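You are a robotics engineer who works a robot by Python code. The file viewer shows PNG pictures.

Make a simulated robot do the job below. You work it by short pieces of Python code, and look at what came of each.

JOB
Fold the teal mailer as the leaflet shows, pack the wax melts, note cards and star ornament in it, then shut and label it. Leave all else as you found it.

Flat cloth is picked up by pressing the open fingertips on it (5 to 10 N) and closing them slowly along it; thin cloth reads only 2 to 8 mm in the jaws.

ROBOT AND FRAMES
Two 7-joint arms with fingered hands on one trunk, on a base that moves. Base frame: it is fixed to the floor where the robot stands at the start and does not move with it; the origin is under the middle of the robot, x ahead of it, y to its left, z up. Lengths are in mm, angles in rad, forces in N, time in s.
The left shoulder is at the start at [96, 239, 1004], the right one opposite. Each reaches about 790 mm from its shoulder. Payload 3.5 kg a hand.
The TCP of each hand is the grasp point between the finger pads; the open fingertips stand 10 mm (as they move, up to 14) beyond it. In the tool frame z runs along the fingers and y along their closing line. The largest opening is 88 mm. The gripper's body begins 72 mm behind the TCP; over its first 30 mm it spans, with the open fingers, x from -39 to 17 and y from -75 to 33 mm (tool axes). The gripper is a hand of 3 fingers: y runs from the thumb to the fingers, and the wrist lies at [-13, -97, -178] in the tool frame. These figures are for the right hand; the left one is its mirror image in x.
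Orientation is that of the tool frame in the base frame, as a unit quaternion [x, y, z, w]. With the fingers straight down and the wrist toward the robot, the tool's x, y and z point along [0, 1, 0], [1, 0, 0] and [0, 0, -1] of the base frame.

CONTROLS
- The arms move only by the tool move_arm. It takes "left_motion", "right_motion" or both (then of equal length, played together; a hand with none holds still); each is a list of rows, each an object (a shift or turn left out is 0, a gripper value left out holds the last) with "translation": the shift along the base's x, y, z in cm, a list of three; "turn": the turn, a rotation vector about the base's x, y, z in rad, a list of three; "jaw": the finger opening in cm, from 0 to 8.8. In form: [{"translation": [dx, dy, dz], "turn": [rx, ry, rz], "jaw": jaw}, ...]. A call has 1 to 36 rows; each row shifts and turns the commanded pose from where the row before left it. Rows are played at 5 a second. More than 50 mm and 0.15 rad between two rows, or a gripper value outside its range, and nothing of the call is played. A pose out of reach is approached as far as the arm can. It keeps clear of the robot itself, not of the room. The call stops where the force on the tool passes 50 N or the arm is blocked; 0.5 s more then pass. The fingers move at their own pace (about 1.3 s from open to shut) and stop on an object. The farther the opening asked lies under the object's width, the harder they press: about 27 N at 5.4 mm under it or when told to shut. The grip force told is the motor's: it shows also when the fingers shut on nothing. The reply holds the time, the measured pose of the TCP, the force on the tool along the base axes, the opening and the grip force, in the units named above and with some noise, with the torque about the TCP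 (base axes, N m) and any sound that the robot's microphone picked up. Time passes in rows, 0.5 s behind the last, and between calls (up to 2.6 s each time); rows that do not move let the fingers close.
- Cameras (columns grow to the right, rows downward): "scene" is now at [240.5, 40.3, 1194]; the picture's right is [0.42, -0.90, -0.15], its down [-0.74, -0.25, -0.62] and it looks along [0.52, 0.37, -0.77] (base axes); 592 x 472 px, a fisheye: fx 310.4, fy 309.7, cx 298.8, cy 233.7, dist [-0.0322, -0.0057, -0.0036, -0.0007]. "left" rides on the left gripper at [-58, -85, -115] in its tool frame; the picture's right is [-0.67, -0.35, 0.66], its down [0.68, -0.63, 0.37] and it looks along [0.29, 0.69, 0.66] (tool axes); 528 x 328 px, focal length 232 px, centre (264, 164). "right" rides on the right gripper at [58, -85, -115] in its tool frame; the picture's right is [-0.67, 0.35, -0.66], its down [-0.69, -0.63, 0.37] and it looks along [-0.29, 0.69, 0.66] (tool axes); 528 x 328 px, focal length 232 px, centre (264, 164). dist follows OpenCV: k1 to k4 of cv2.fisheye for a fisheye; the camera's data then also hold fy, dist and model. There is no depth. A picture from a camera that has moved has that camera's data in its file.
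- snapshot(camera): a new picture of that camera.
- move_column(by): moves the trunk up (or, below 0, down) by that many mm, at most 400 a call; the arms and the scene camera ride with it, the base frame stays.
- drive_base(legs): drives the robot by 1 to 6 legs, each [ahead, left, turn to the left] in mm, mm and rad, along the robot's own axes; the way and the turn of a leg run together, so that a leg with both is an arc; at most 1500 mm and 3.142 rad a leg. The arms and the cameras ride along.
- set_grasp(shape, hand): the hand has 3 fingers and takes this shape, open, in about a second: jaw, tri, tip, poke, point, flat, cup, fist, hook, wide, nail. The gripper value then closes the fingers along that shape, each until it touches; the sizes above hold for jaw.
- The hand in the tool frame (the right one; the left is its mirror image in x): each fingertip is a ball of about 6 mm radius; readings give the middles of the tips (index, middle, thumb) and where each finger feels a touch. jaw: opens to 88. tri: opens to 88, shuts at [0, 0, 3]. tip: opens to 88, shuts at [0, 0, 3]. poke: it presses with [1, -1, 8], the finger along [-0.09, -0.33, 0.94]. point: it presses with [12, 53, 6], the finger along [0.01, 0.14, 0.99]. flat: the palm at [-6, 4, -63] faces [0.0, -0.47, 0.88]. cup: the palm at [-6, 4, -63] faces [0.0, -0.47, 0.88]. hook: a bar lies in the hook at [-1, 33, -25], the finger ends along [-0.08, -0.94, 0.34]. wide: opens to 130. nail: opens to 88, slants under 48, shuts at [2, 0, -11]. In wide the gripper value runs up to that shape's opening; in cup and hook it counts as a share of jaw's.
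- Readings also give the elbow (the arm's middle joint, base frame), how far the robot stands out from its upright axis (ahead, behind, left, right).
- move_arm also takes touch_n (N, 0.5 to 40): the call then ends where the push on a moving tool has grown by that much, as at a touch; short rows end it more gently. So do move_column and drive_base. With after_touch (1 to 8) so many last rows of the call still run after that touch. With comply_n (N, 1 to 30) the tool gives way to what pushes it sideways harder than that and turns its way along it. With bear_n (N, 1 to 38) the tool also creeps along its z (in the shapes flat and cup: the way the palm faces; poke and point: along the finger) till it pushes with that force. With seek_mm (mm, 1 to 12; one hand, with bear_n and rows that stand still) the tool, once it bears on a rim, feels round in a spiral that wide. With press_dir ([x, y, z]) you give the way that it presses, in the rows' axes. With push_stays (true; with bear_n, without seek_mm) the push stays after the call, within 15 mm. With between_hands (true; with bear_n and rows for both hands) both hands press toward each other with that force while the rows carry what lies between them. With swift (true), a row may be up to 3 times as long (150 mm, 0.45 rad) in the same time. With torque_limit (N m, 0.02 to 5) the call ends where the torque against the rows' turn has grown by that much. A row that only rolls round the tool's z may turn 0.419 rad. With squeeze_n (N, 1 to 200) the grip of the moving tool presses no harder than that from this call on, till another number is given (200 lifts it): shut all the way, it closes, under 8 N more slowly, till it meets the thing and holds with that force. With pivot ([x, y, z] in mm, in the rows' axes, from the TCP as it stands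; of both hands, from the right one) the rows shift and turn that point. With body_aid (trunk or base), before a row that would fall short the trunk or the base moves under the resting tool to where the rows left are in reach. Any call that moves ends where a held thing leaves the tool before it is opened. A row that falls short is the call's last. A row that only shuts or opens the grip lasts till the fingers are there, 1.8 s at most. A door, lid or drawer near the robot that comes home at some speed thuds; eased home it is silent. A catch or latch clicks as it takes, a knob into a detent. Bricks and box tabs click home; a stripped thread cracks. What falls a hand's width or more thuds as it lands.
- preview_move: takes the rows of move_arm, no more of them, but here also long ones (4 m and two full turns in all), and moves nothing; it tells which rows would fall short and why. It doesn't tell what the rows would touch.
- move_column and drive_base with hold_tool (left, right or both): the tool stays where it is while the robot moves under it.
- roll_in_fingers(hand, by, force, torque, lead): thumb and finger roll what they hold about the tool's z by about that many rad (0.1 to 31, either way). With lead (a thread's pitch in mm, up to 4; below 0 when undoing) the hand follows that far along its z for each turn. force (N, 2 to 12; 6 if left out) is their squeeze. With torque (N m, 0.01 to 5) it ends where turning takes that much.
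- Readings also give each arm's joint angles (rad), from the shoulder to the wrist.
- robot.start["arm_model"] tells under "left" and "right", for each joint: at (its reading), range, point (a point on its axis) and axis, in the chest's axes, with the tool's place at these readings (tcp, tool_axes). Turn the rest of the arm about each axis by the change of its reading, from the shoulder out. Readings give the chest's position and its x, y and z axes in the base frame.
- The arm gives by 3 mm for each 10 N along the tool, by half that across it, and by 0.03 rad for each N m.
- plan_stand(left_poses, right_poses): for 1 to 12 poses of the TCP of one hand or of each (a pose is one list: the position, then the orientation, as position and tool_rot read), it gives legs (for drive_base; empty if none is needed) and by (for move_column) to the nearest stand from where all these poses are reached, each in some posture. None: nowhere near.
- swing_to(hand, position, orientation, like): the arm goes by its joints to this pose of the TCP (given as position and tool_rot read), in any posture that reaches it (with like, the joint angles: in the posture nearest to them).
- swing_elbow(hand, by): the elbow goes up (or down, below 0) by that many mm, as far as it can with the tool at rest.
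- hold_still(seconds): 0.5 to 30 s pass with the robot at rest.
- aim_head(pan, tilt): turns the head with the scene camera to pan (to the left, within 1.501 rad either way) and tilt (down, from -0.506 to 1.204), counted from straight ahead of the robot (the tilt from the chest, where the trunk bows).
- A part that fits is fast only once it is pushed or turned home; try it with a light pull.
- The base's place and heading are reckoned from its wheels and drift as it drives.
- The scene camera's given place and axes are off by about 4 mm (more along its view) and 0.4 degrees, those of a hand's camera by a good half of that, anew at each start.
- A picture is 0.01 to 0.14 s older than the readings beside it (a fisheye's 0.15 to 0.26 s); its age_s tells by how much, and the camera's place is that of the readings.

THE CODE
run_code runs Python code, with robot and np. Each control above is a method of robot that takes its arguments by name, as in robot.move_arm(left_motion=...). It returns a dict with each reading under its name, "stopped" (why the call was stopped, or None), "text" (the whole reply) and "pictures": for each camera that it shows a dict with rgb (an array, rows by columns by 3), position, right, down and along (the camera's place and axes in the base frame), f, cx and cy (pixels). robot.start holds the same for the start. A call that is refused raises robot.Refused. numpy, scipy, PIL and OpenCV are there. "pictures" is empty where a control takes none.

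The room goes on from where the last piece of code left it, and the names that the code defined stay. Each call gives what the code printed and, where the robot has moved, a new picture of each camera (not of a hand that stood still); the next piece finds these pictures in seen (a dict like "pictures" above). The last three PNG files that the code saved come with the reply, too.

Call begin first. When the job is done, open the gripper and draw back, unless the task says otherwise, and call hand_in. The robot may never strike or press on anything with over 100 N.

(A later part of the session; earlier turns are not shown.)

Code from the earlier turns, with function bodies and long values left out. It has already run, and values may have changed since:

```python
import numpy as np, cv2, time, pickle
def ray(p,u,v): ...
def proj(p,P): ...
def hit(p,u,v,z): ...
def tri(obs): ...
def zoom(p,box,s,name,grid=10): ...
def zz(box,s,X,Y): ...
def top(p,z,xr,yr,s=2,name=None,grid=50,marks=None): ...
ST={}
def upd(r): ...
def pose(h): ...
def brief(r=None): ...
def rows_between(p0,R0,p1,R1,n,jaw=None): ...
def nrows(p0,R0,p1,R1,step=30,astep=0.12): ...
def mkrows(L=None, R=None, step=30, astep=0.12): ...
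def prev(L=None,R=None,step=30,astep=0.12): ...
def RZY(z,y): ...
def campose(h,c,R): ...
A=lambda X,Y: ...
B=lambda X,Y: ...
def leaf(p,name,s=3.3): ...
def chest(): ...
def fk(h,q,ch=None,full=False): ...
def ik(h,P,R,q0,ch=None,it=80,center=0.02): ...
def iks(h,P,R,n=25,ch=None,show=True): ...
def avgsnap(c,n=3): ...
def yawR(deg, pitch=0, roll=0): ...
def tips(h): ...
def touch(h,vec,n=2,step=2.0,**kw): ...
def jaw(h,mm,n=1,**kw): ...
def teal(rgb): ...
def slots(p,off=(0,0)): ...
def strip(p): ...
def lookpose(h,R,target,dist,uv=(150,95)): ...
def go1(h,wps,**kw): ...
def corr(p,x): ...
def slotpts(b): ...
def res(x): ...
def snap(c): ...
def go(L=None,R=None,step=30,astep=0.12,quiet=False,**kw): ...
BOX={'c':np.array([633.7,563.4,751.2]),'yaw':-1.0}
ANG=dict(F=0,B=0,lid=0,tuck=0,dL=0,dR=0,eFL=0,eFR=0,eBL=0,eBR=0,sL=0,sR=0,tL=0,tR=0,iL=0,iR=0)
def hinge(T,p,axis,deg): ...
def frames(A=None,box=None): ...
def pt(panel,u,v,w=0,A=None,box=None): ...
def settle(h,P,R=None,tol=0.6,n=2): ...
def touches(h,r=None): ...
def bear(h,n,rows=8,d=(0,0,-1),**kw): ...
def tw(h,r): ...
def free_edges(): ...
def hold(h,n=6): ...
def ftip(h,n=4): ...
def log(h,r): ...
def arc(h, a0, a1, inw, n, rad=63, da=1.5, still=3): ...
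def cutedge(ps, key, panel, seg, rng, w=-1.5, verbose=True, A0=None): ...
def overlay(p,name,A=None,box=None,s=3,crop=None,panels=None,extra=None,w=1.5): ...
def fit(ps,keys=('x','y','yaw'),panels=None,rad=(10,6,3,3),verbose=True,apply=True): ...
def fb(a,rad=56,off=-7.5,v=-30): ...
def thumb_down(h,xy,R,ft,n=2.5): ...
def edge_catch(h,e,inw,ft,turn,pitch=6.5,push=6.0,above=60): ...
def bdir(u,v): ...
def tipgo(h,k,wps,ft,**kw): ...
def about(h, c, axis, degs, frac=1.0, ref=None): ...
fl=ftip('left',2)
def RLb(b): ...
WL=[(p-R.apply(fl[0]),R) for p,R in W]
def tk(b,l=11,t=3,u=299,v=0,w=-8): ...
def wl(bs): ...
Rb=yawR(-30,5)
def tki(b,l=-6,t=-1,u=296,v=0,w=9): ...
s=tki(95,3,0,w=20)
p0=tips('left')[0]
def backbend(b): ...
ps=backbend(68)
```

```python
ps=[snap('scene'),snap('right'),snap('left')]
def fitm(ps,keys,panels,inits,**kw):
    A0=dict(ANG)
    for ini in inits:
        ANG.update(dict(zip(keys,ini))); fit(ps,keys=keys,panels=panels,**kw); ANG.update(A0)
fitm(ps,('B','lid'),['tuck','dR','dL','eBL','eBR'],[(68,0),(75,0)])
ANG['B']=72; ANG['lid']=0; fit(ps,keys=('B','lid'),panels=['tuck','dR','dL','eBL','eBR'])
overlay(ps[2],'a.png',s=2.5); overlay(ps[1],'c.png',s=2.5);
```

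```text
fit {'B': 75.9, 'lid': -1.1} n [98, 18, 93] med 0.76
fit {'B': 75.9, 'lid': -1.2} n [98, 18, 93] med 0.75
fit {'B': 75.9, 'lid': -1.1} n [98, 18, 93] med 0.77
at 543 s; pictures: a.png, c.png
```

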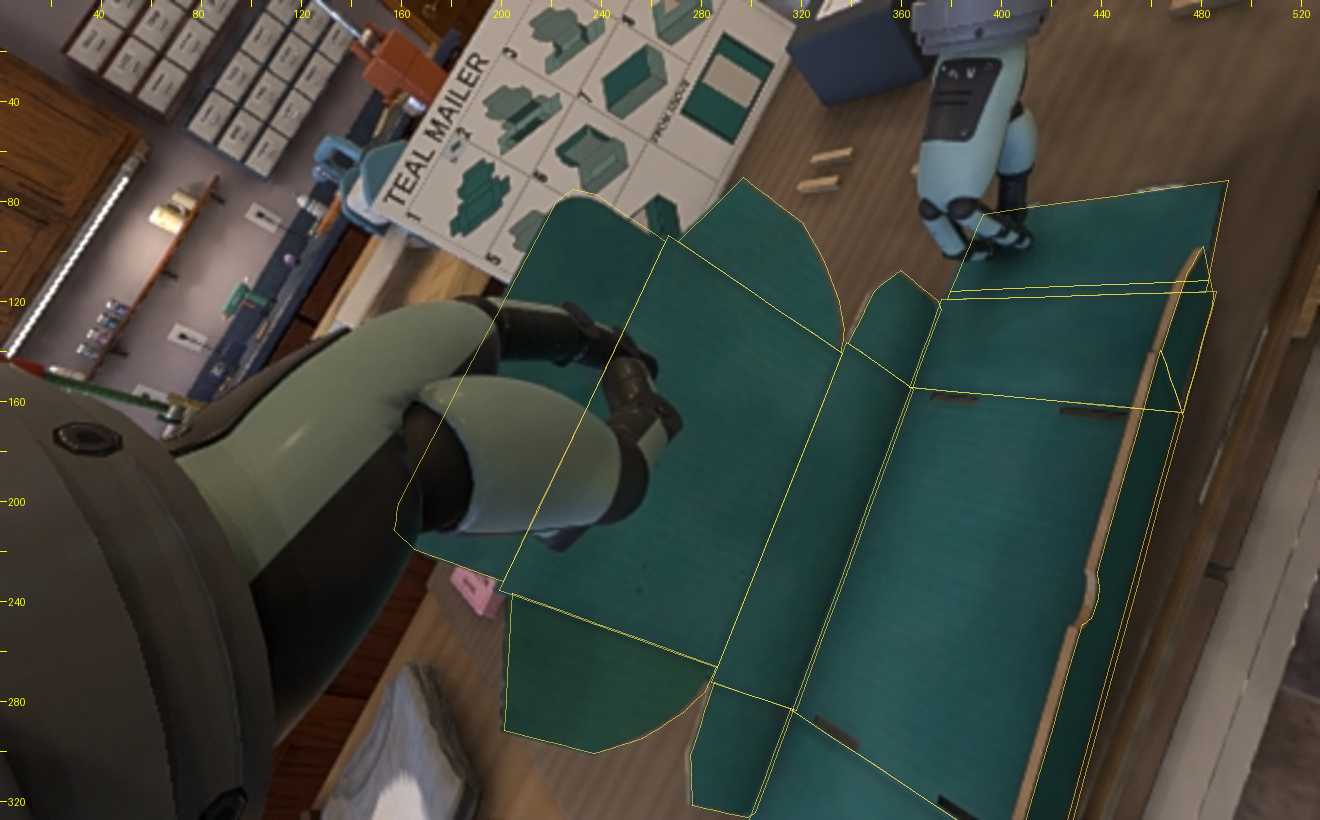

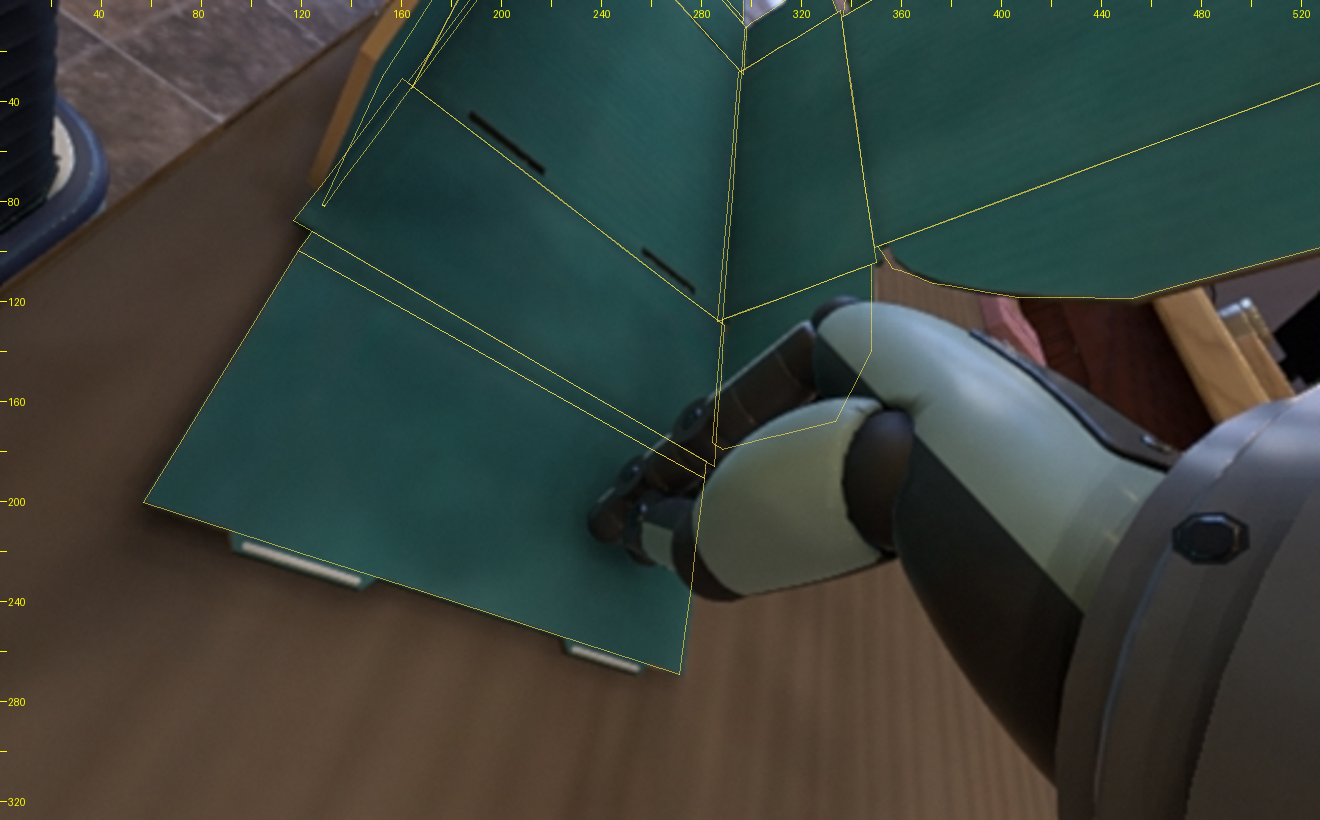

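```python
def measB():
    robot.hold_still(seconds=1); ps=[snap('scene'),snap('right'),snap('left')]
    fit(ps,keys=('B','lid'),panels=['tuck','dR','dL','eBL','eBR'],rad=(14,10,6,3,3)); return ps
p0=tips('left')[0]; s=tk(76,-1,0,w=-20)
tipgo('left',0,[(p0+[0,0,45],Rb),(s+[0,0,48],RLb(76)),(s,RLb(76))],fl,quiet=True)
def fwd(b,b0):
    bs=np.arange(b0,b,6).tolist()+[b]
    W=[(tk(x,np.interp(x,[b0,b0+15],[0,10]),np.interp(x,[b0,b0+15],[0,3])),RLb(x)) for x in bs]
    r=tipgo('left',0,W,fl,step=10,quiet=True); r=upd(robot.hold_still(seconds=0.7)); print(b,r.get('left_mean force'))
    tipgo('left',0,W[::-1]+[(s,RLb(76))],fl,step=12,quiet=True)
    ANG['B']+=3; return measB()
for b in (100,110,117,122,126,130):
    ps=fwd(b,ANG['B'])
    if ANG['B']>86: break
```

```text
100 [-0.02, 0.28, 0.29]
fit {'B': 88.3, 'lid': 4.7} n [121, 18, 56] med 0.75
at 554 s; pictures: scene, left
```

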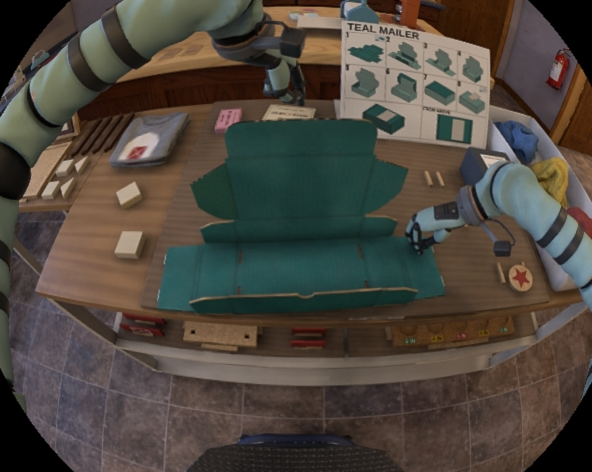

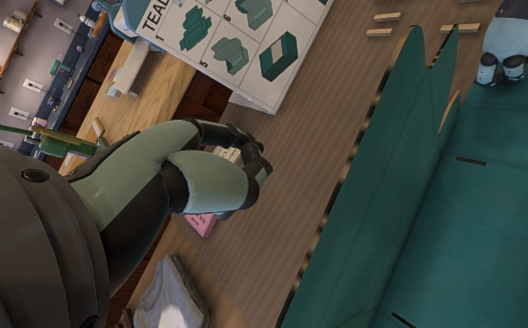

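```python
go(R=[(pose('right')[0]+[0,0,80],None),([600,320,880],yawR(65))],quiet=True)
p0=tips('left')[0]; Rp=yawR(-35,4)
s=pt('floor',45,42); s[2]=762
tipgo('left',0,[(p0+[0,0,45],None or pose('left')[1]),([590,600,1025],Rp),([s[0]-15,s[1],900],Rp),(s,Rp)],fl,quiet=True)
r=tipgo('left',0,[(s+[48,0,0],Rp)],fl,step=4); print(tw('left',r))
tipgo('left',0,[(s+[25,0,5],Rp),(s+[0,0,110],Rp),([580,760,900],yawR(-55))],fl,quiet=True)
robot.hold_still(seconds=0.5)
ps=[snap('scene'),snap('right'),snap('left')]
BOX['c'][0]+=32; BOX['yaw']=0
fit(ps[:1],panels=['iL','iR'],rad=(16,10,6,3)); fit(ps,panels=['iL','iR'])
fit(ps,keys=('B','lid'),panels=['tuck','dR','dL','eBL','eBR']); fit(ps,keys=('F',),panels=['F','eFL','eFR'])
overlay(ps[0],'a.png',crop=(120,40,480,330),s=3.4);
```

```text
t=563.2 stop=None
 L p=[627.  623.9 762.1] z=[ 0.06 -0.04 -1.  ] y=[ 0.82 -0.57  0.08] F=[-0.5  1.3 -0.1] gap=0.0 gf=0.0
 R p=[601.1 318.8 871. ] z=[-0.   -0.01 -1.  ] y=[ 0.43  0.9  -0.01] F=[-0.4 -0.4 -0.3] gap=0.2 gf=26.9
  | left joints allow a turn about the tool's z of: [4.887, -1.222]
None
fit {'x': 604.3, 'y': 547.0, 'yaw': -2.7} n [74] med 0.24
fit {'x': 605.1, 'y': 547.2, 'yaw': -2.5} n [74, 43, 43] med 0.26
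fit {'B': 87.5, 'lid': 1.8} n [117, 49, 54] med 0.7
fit {'F': 87.0} n [81, 5, 77] med 0.5
at 566 s; pictures: scene, right, left, a.png
```

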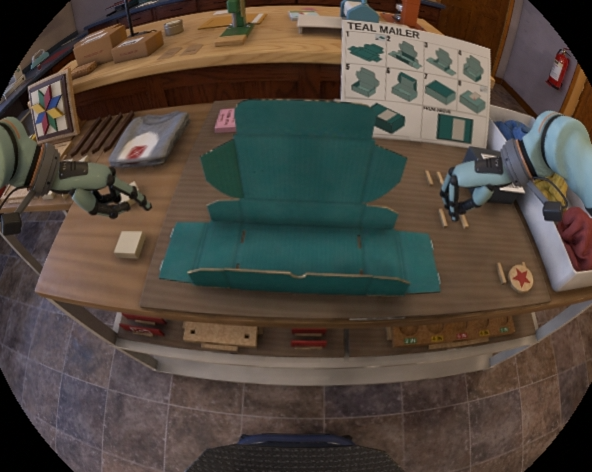

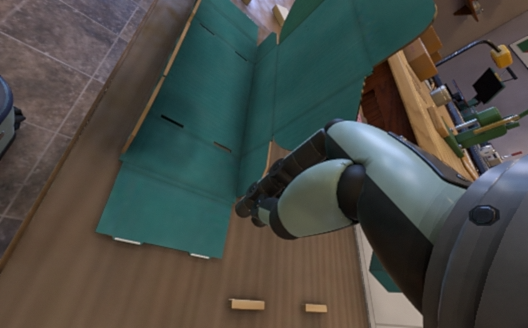

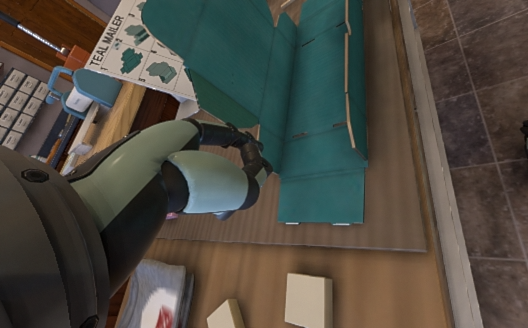

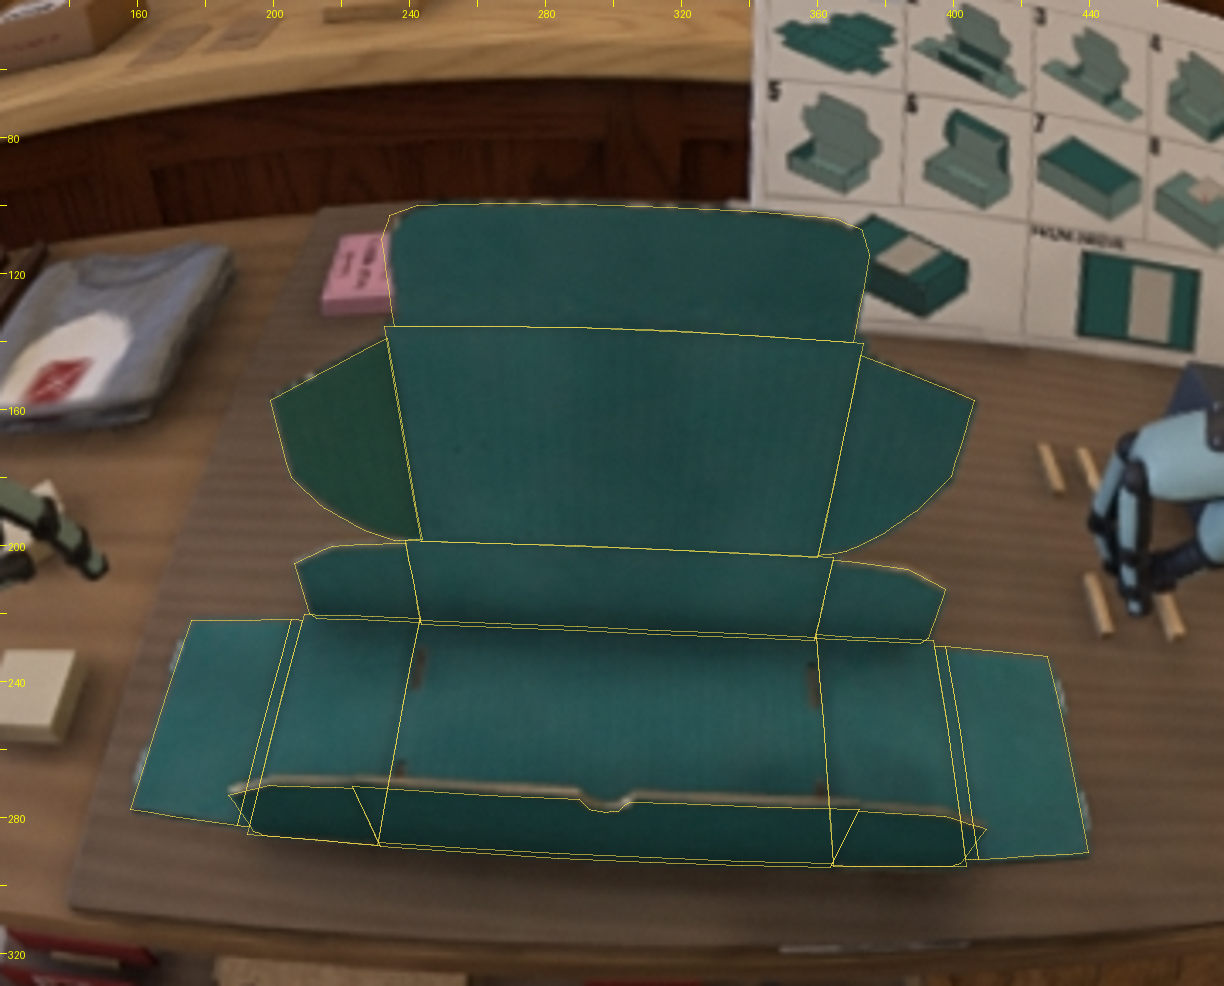

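```python
def holdfloor(h,u,v,yaw,n=10):
    hp=pt('floor',u,v); R=yawR(yaw)
    go1(h,[([hp[0],hp[1],860],R),([hp[0],hp[1],775],R)],quiet=True); hold(h,n)
holdfloor('right',-8,-25,80,10)
def earpt(k,a,rho=50,ht=31,w=-7.5):
    s=1 if k[2]=='L' else -1; t=1 if k[1]=='B' else -1
    return pt(k,t*(66+ht),s*(104.5+rho),w,A={k:a})
def earR(k,a):
    s=-1 if k[2]=='L' else 1
    y=np.interp(a,[0,60,135],[92,80,66]) if k[1]=='B' else np.interp(a,[0,60,135],[75,88,100])
    return yawR(BOX['yaw']+s*y,8)
def ear(h,k,amax,ft,a0=0,back=70):
    s=earpt(k,a0,w=-14); out=bdir(0,1 if k[2]=='L' else -1)
    tipgo(h,0,[(s+out*45+[0,0,70],earR(k,a0)),(s+out*30,earR(k,a0)),(s,earR(k,a0))],ft,quiet=True)
    As=np.arange(a0,amax,9).tolist()+[amax]
    for i in range(0,len(As),4):
        r=tipgo(h,0,[(earpt(k,a),earR(k,a)) for a in As[i:i+4]],ft,step=8,quiet=True); r=upd(robot.hold_still(seconds=0.5))
        print(As[i:i+4][-1],r.get(h+'_mean force'),tw(h,r))
    As=np.linspace(amax,back,7)[1:]
    tipgo(h,0,[(earpt(k,a),earR(k,a)) for a in As],ft,step=10,quiet=True)
    p=tips(h)[0]; tipgo(h,0,[(p+out*40+[0,0,15],pose(h)[1]),(p+out*80+[0,0,90],pose(h)[1])],ft,quiet=True)
    robot.hold_still(seconds=0.5)
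ear('left','eBL',135,fl)
ps=[snap('scene'),snap('left')]
ANG['eBL']=88
overlay(ps[0],'a.png',crop=(140,130,400,320),s=5); overlay(ps[1],'b.png',s=2.5);
```

```text
hold [597.4 523.1 760.1] [0.79, 2.13, 8.68] [None, [603.1, 522.6, 757.7], None] [3.6, -3.4, 1.5]
27 [1.09, -0.16, -0.33] [[659.1, 690.4, 783.3], None, None]
63 [0.66, 0.64, 0.41] [[632.6, 672.6, 782.8], None, None]
99 [0.19, 0.79, 0.09] [[631.4, 642.0, 782.9], None, None]
135 [-0.24, 1.43, 0.32] [[639.1, 614.0, 782.6], None, None]
at 589 s; pictures: scene, right, left, a.png, b.png
```

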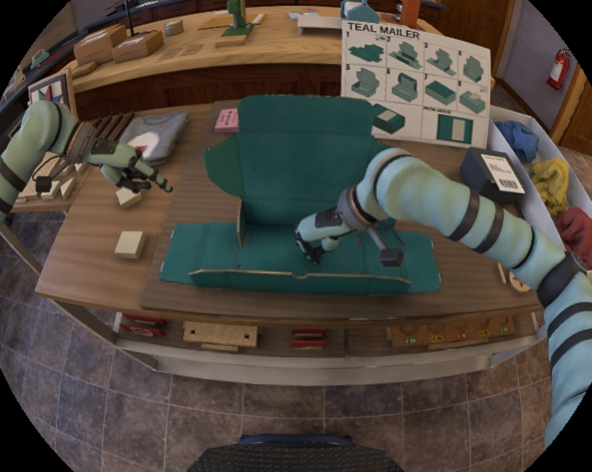

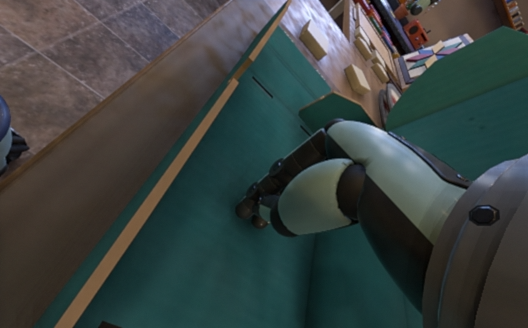

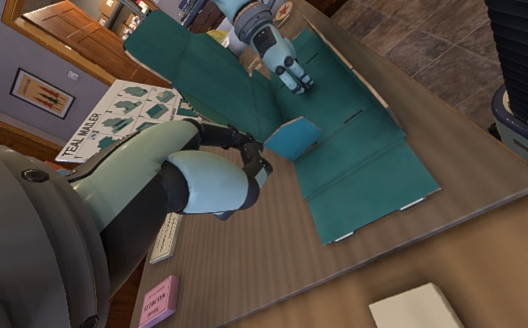

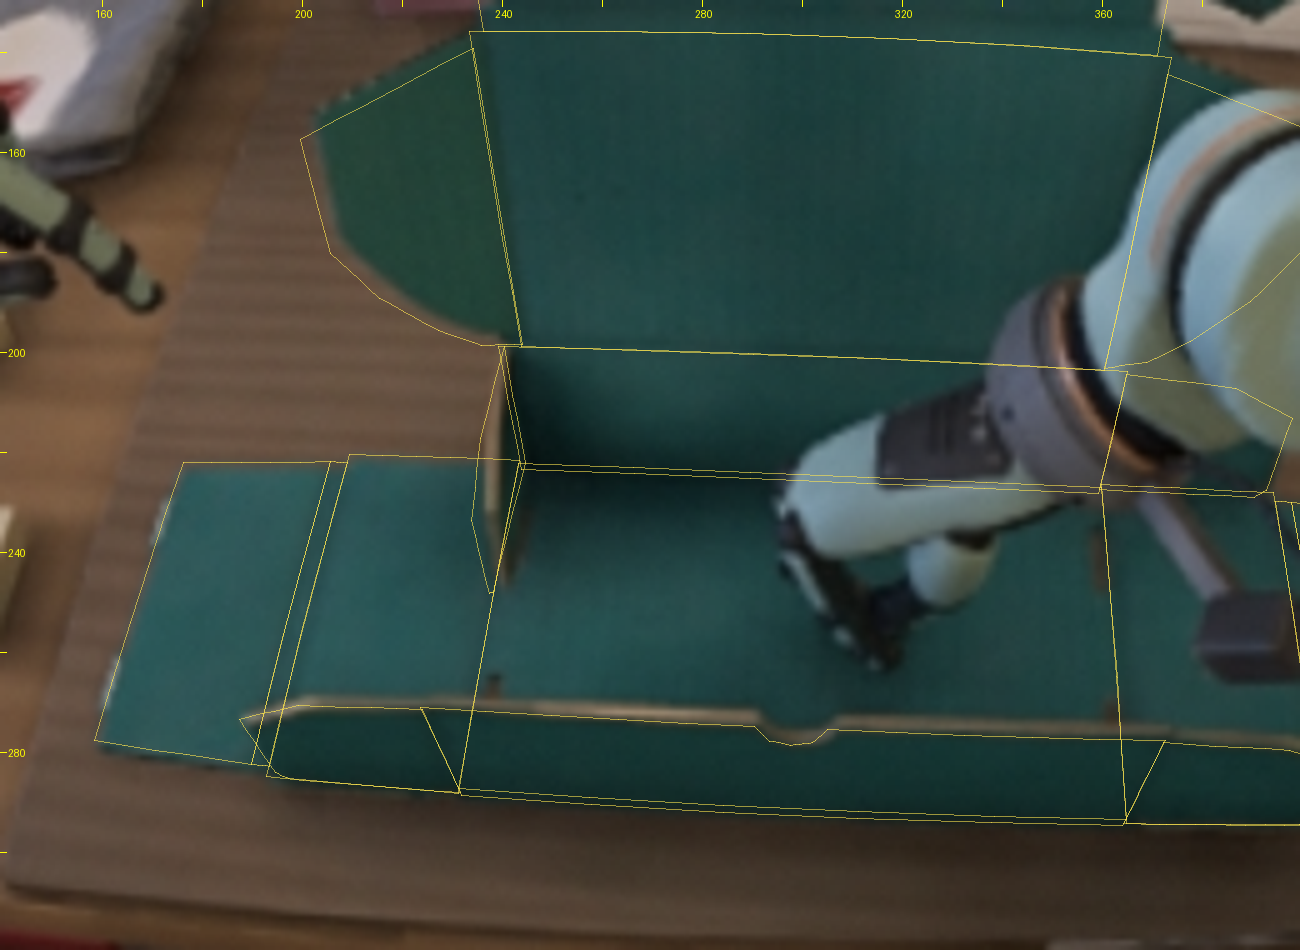

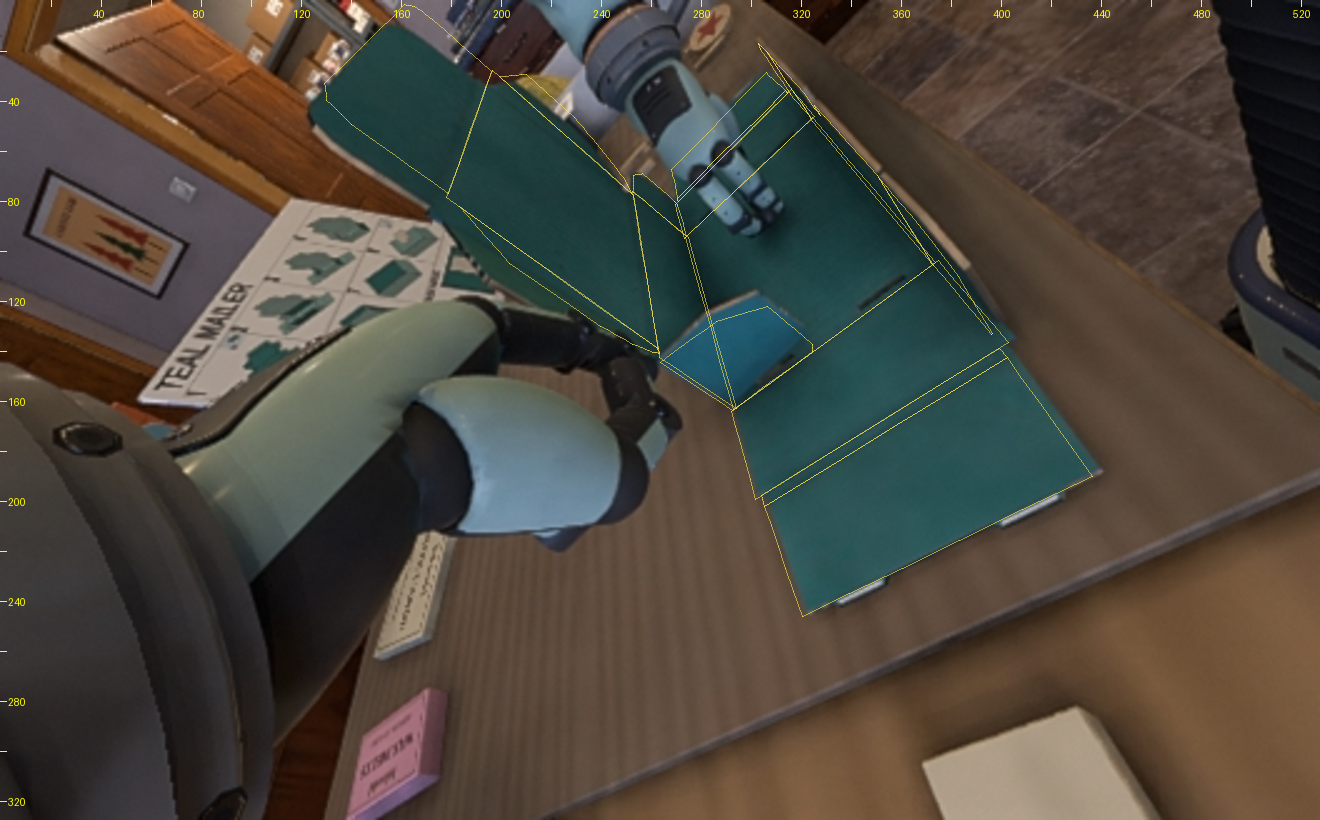

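```python
fit(ps,panels=['iL','iR']); fit(ps,keys=('B','lid'),panels=['tuck','dR','dL']); ANG['eBL']=93
ear('left','eFL',132,fl)
ps=[snap('scene'),snap('left')]
ANG['eFL']=90
overlay(ps[0],'a.png',crop=(140,130,400,320),s=5); overlay(ps[1],'b.png',s=2.5);
```

```text
fit {'x': 603.2, 'y': 546.5, 'yaw': -2.2} n [77, 51] med 0.25
fit {'B': 81.5, 'lid': 4.8} n [67, 52] med 0.54
27 [-2.41, 1.51, 0.09] [[559.3, 695.6, 781.3], None, None]
63 [-2.9, 3.05, 1.18] [[583.6, 669.9, 783.8], None, None]
99 [-2.5, 4.72, 2.12] [[593.6, 646.2, 785.0], None, None]
132 [-2.15, 2.96, 1.13] [None, [612.4, 650.8, 804.7], None]
at 605 s; pictures: scene, left, a.png, b.png
```

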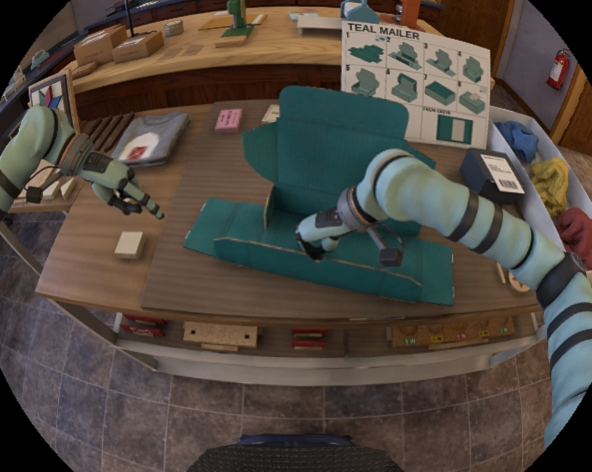

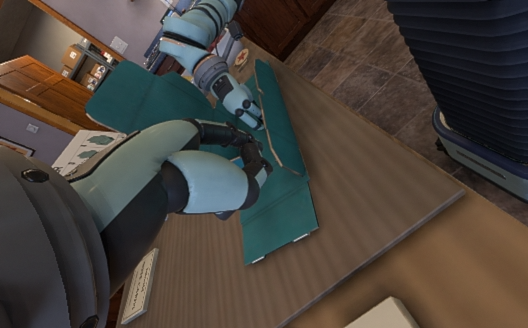

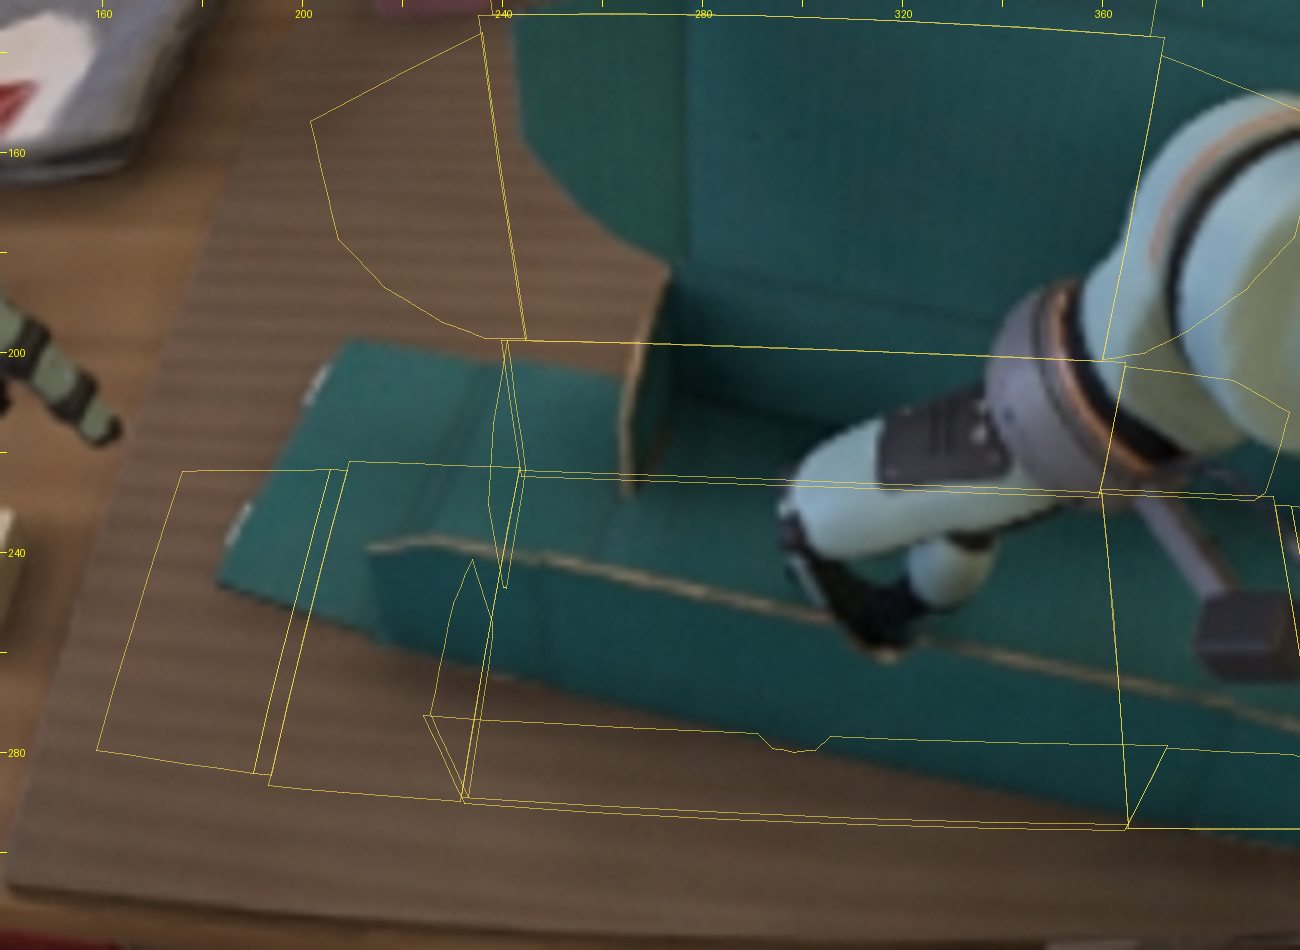

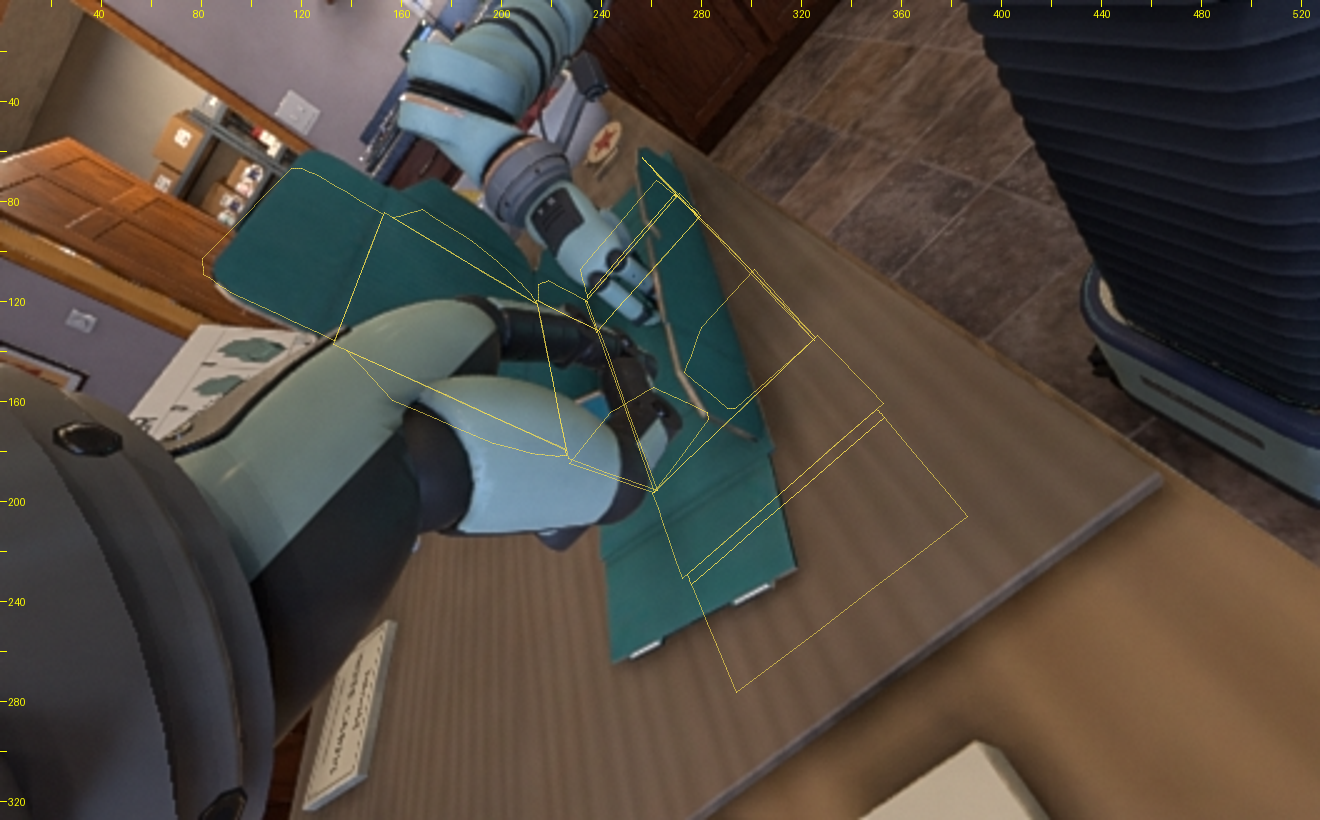

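```python
go(R=[(pose('right')[0]+[5,0,110],None),([560,300,900],yawR(55))],quiet=True); robot.hold_still(seconds=0.5)
ps=[snap('scene'),snap('right'),snap('left')]
BOX['c'][:2]=[620,512]; BOX['yaw']=-12; ANG['eFL']=10; ANG['F']=95
fit(ps[:1],panels=['iL','iR'],rad=(20,14,10,6,3)); fit(ps,panels=['iL','iR'])
fit(ps,keys=('B','lid'),panels=['tuck','dR','dL','eBR']); fit(ps,keys=('F','eFL'),panels=['F','eFL','eFR'])
overlay(ps[0],'a.png',crop=(160,70,540,330),s=3.6); overlay(ps[1],'b.png',s=2.5);
```

```text
fit {'x': 622.6, 'y': 510.8, 'yaw': -14.1} n [74] med 0.24
fit {'x': 622.2, 'y': 509.8, 'yaw': -14.1} n [74, 56, 58] med 0.27
fit {'B': 83.0, 'lid': 2.7} n [105, 49, 63] med 0.74
fit {'F': 97.3, 'eFL': 0.4} n [58, 99, 99] med 0.25
at 609 s; pictures: scene, right, a.png, b.png
```

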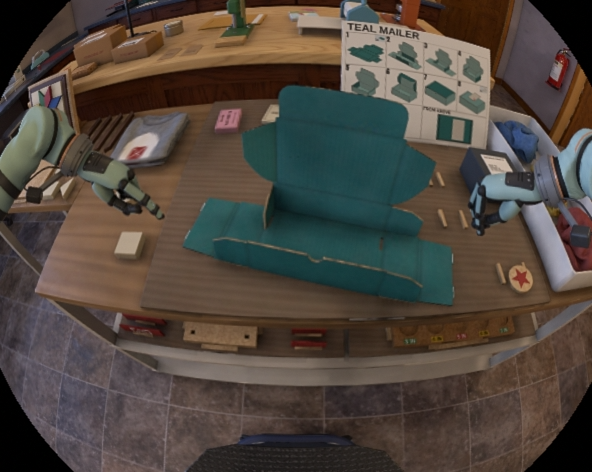

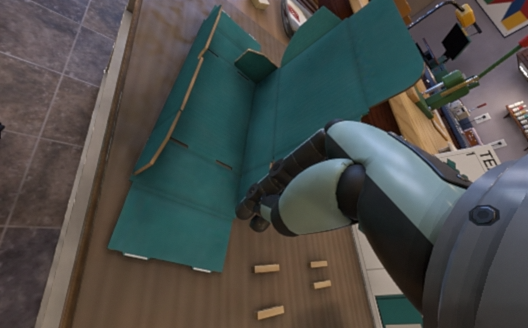

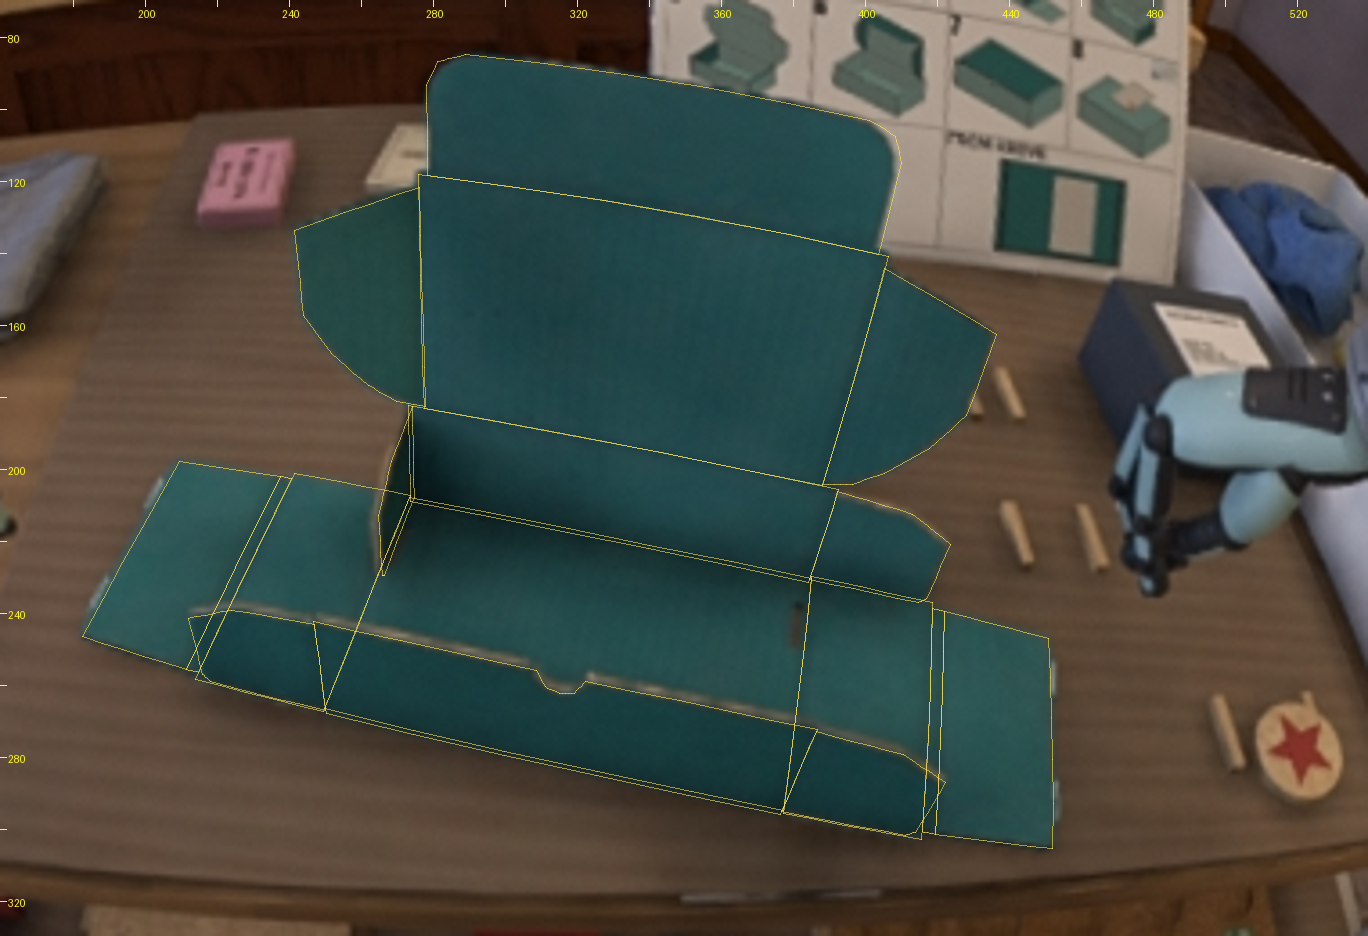

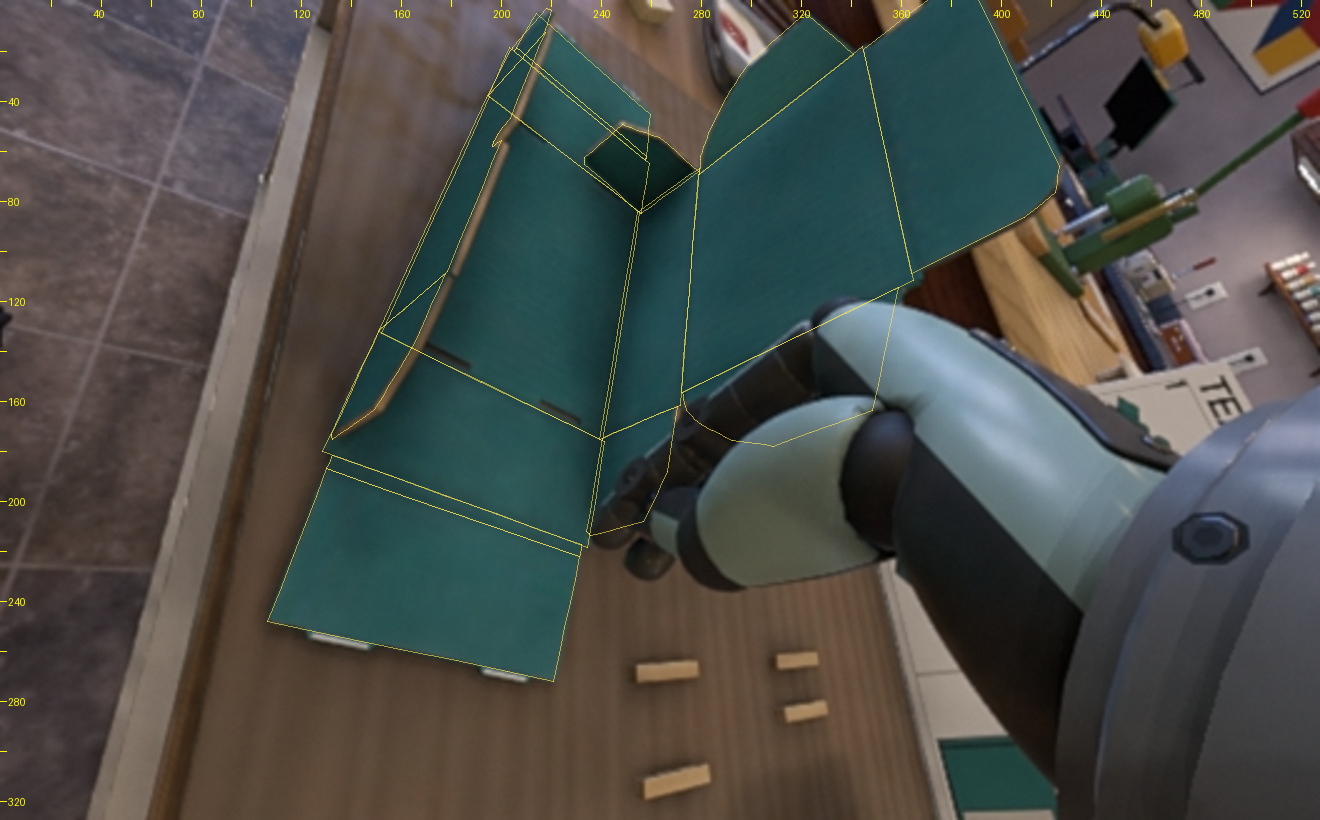

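```python
upd(robot.set_grasp(shape='point',hand='right')); fr=ftip('right',2); print(fr)
Rr=yawR(70,5)
s=pt('floor',12,-250); s[2]=757.0
tipgo('right',0,[(s+[0,0,70],Rr),(s,Rr)],fr,quiet=True)
r=tipgo('right',0,[(s+[4,50,-0.5],Rr)],fr,step=4); print(tw('right',r),tips('right')[0])
tipgo('right',0,[(s+[4,35,10],Rr),(s+[0,20,120],Rr)],fr,quiet=True); robot.hold_still(seconds=0.5)
ps=[snap('scene'),snap('right'),snap('left')]
BOX['c'][1]+=40
fit(ps[:1],panels=['iL','iR'],rad=(20,14,10,6,3)); fit(ps,panels=['iL','iR'])
overlay(ps[0],'a.png',crop=(140,70,520,330),s=3.4);
```

```text
[[ 12.   52.8  -0.2]
 [ -7.6  -5.2 -48.5]
 [ 14.4  25.7 -22.4]]
t=616.5 stop=None
 L p=[601.5 799.1 869.3] z=[-0.01 -0.14 -0.99] y=[-0.04 -0.99  0.14] F=[-0.7  0.5 -0.7] gap=80.7 gf=0.0
 R p=[569.8 260.5 751.7] z=[ 0.03  0.09 -1.  ] y=[0.34 0.94 0.09] F=[ 0.4 -1.   2.3] gap=0.2 gf=0.0
  | right_touch: [[11.5, 51.9, 3.5], -, -]
  | right joints allow a turn about the tool's z of: [0.524, -3.84]
[[576.7, 313.3, 753.0], None, None] [576.46 314.   756.73]
fit {'x': 622.5, 'y': 512.0, 'yaw': -14.3} n [74] med 0.25
fit {'x': 622.0, 'y': 509.6, 'yaw': -14.1} n [74, 44, 60] med 0.27
at 619 s; pictures: scene, right, a.png
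```

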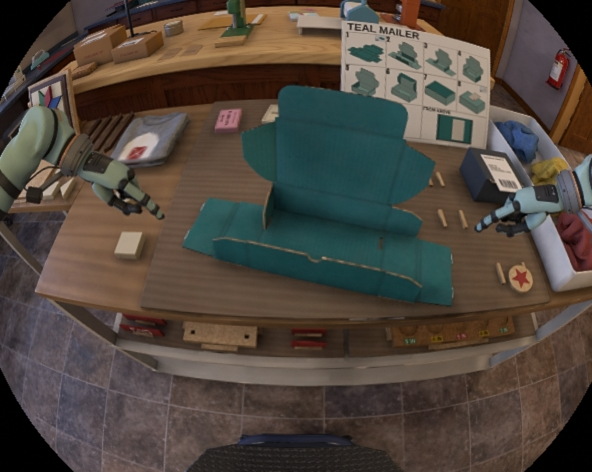

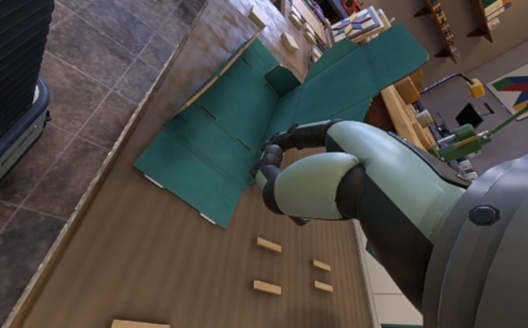

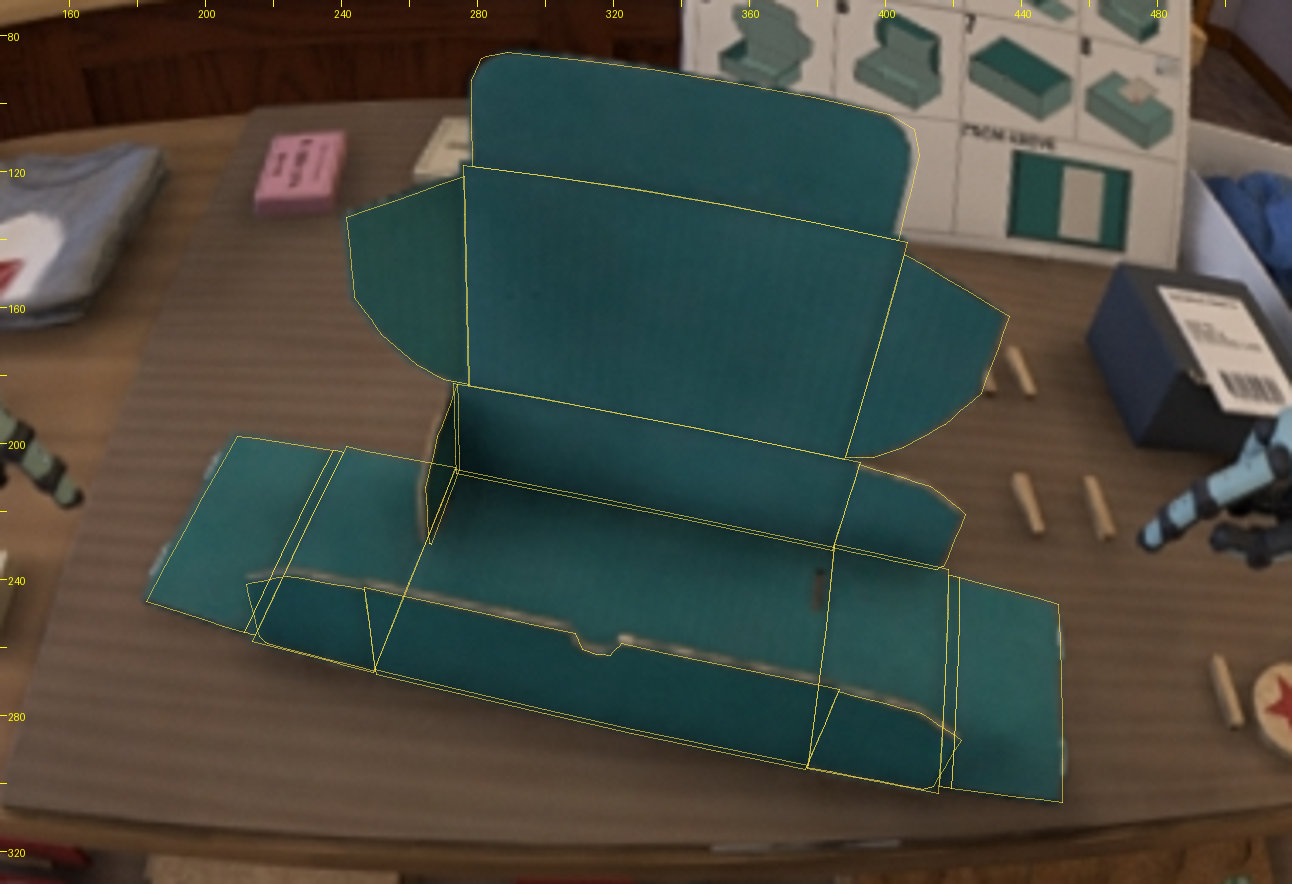

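```python
upd(robot.set_grasp(shape='jaw',hand='right')); jaw('right',30,2)
Rg=yawR(BOX['yaw'],0)
g=pt('F',-66-46,-32); print(g)
r=prev(R=[(g+[0,0,90],Rg),(g,Rg)])
if 'every row' in r['text']:
    go(R=[([560,400,900],yawR(20)),(g+[0,0,70],Rg),(g,Rg)],quiet=True); settle('right',g,Rg,n=1)
    r=jaw('right',0,1,squeeze_n=16); r=upd(robot.hold_still(seconds=0.5)); brief(r); print(ST['right_fingertips'])
    B0={'c':BOX['c'].copy(),'yaw':BOX['yaw']}
    W=[]
    for t in np.linspace(0,1,7)[1:]:
        bx={'c':B0['c']+t*(np.array([612,548,750.5])-B0['c']),'yaw':B0['yaw']*(1-t)+1.0*t}
        W.append((pt('F',-66-46,-32,box=bx),yawR(bx['yaw'],0)))
    r=go(R=W,step=4,astep=0.02); BOX.update(bx)
    robot.hold_still(seconds=0.5); ps=[snap('scene'),snap('left')]
    fit(ps[:1],panels=['iL','iR'],rad=(20,14,10,6,3)); fit(ps,panels=['iL','iR'])
```

```text
[555.85 493.31 796.13]
every row is in reach
right fingertips at the last pose, as now bent (base frame): [[576.0, 493.0, 794.0], [573.0, 479.0, 793.0], [535.0, 498.0, 795.0]]
t=629.9 stop=None
 L p=[601.7 799.7 868.4] z=[-0.01 -0.14 -0.99] y=[-0.03 -0.99  0.14] F=[ 0.3 -0.2  0.2] gap=80.7 gf=0.0
 R p=[555.  492.4 797.7] z=[ 0.  0. -1.] y=[ 0.97 -0.24 -0.  ] F=[0.  0.6 0.3] gap=0.0 gf=15.8
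  | left_mean force: [-0.35, -0.22, -0.34]
  | right_mean force: [0.04, -0.03, -0.23]
  | right_touch: [[9.8, -0.4, 2.5], [-9.2, 0.7, 2.9], [2.4, -2.3, 2.8]]
[[9.3, 2.9, 3.3], [-9.3, 3.9, 2.8], [1.9, -5.9, 2.3]]
t=633.8 stop=None
 L p=[601.6 799.7 868.4] z=[-0.01 -0.14 -0.99] y=[-0.03 -0.99  0.14] F=[ 0.5 -0.7  0.8] gap=80.7 gf=0.0
 R p=[551.7 516.1 796.4] z=[-0.  0. -1.] y=[ 1.    0.01 -0.  ] F=[ 0.6 -1.2  2.3] gap=0.0 gf=16.0
  | right_touch: [[8.3, 2.4, 3.8], [-8.8, -0.3, 2.2], [0.8, -2.2, 2.7]]
  | right joints allow a turn about the tool's z of: [0.349, -2.967]
fit {'x': 619.2, 'y': 540.5, 'yaw': -9.8} n [51] med 0.15
fit {'x': 618.4, 'y': 540.0, 'yaw': -9.5} n [51, 46] med 0.27
at 634 s; pictures: scene, right
```

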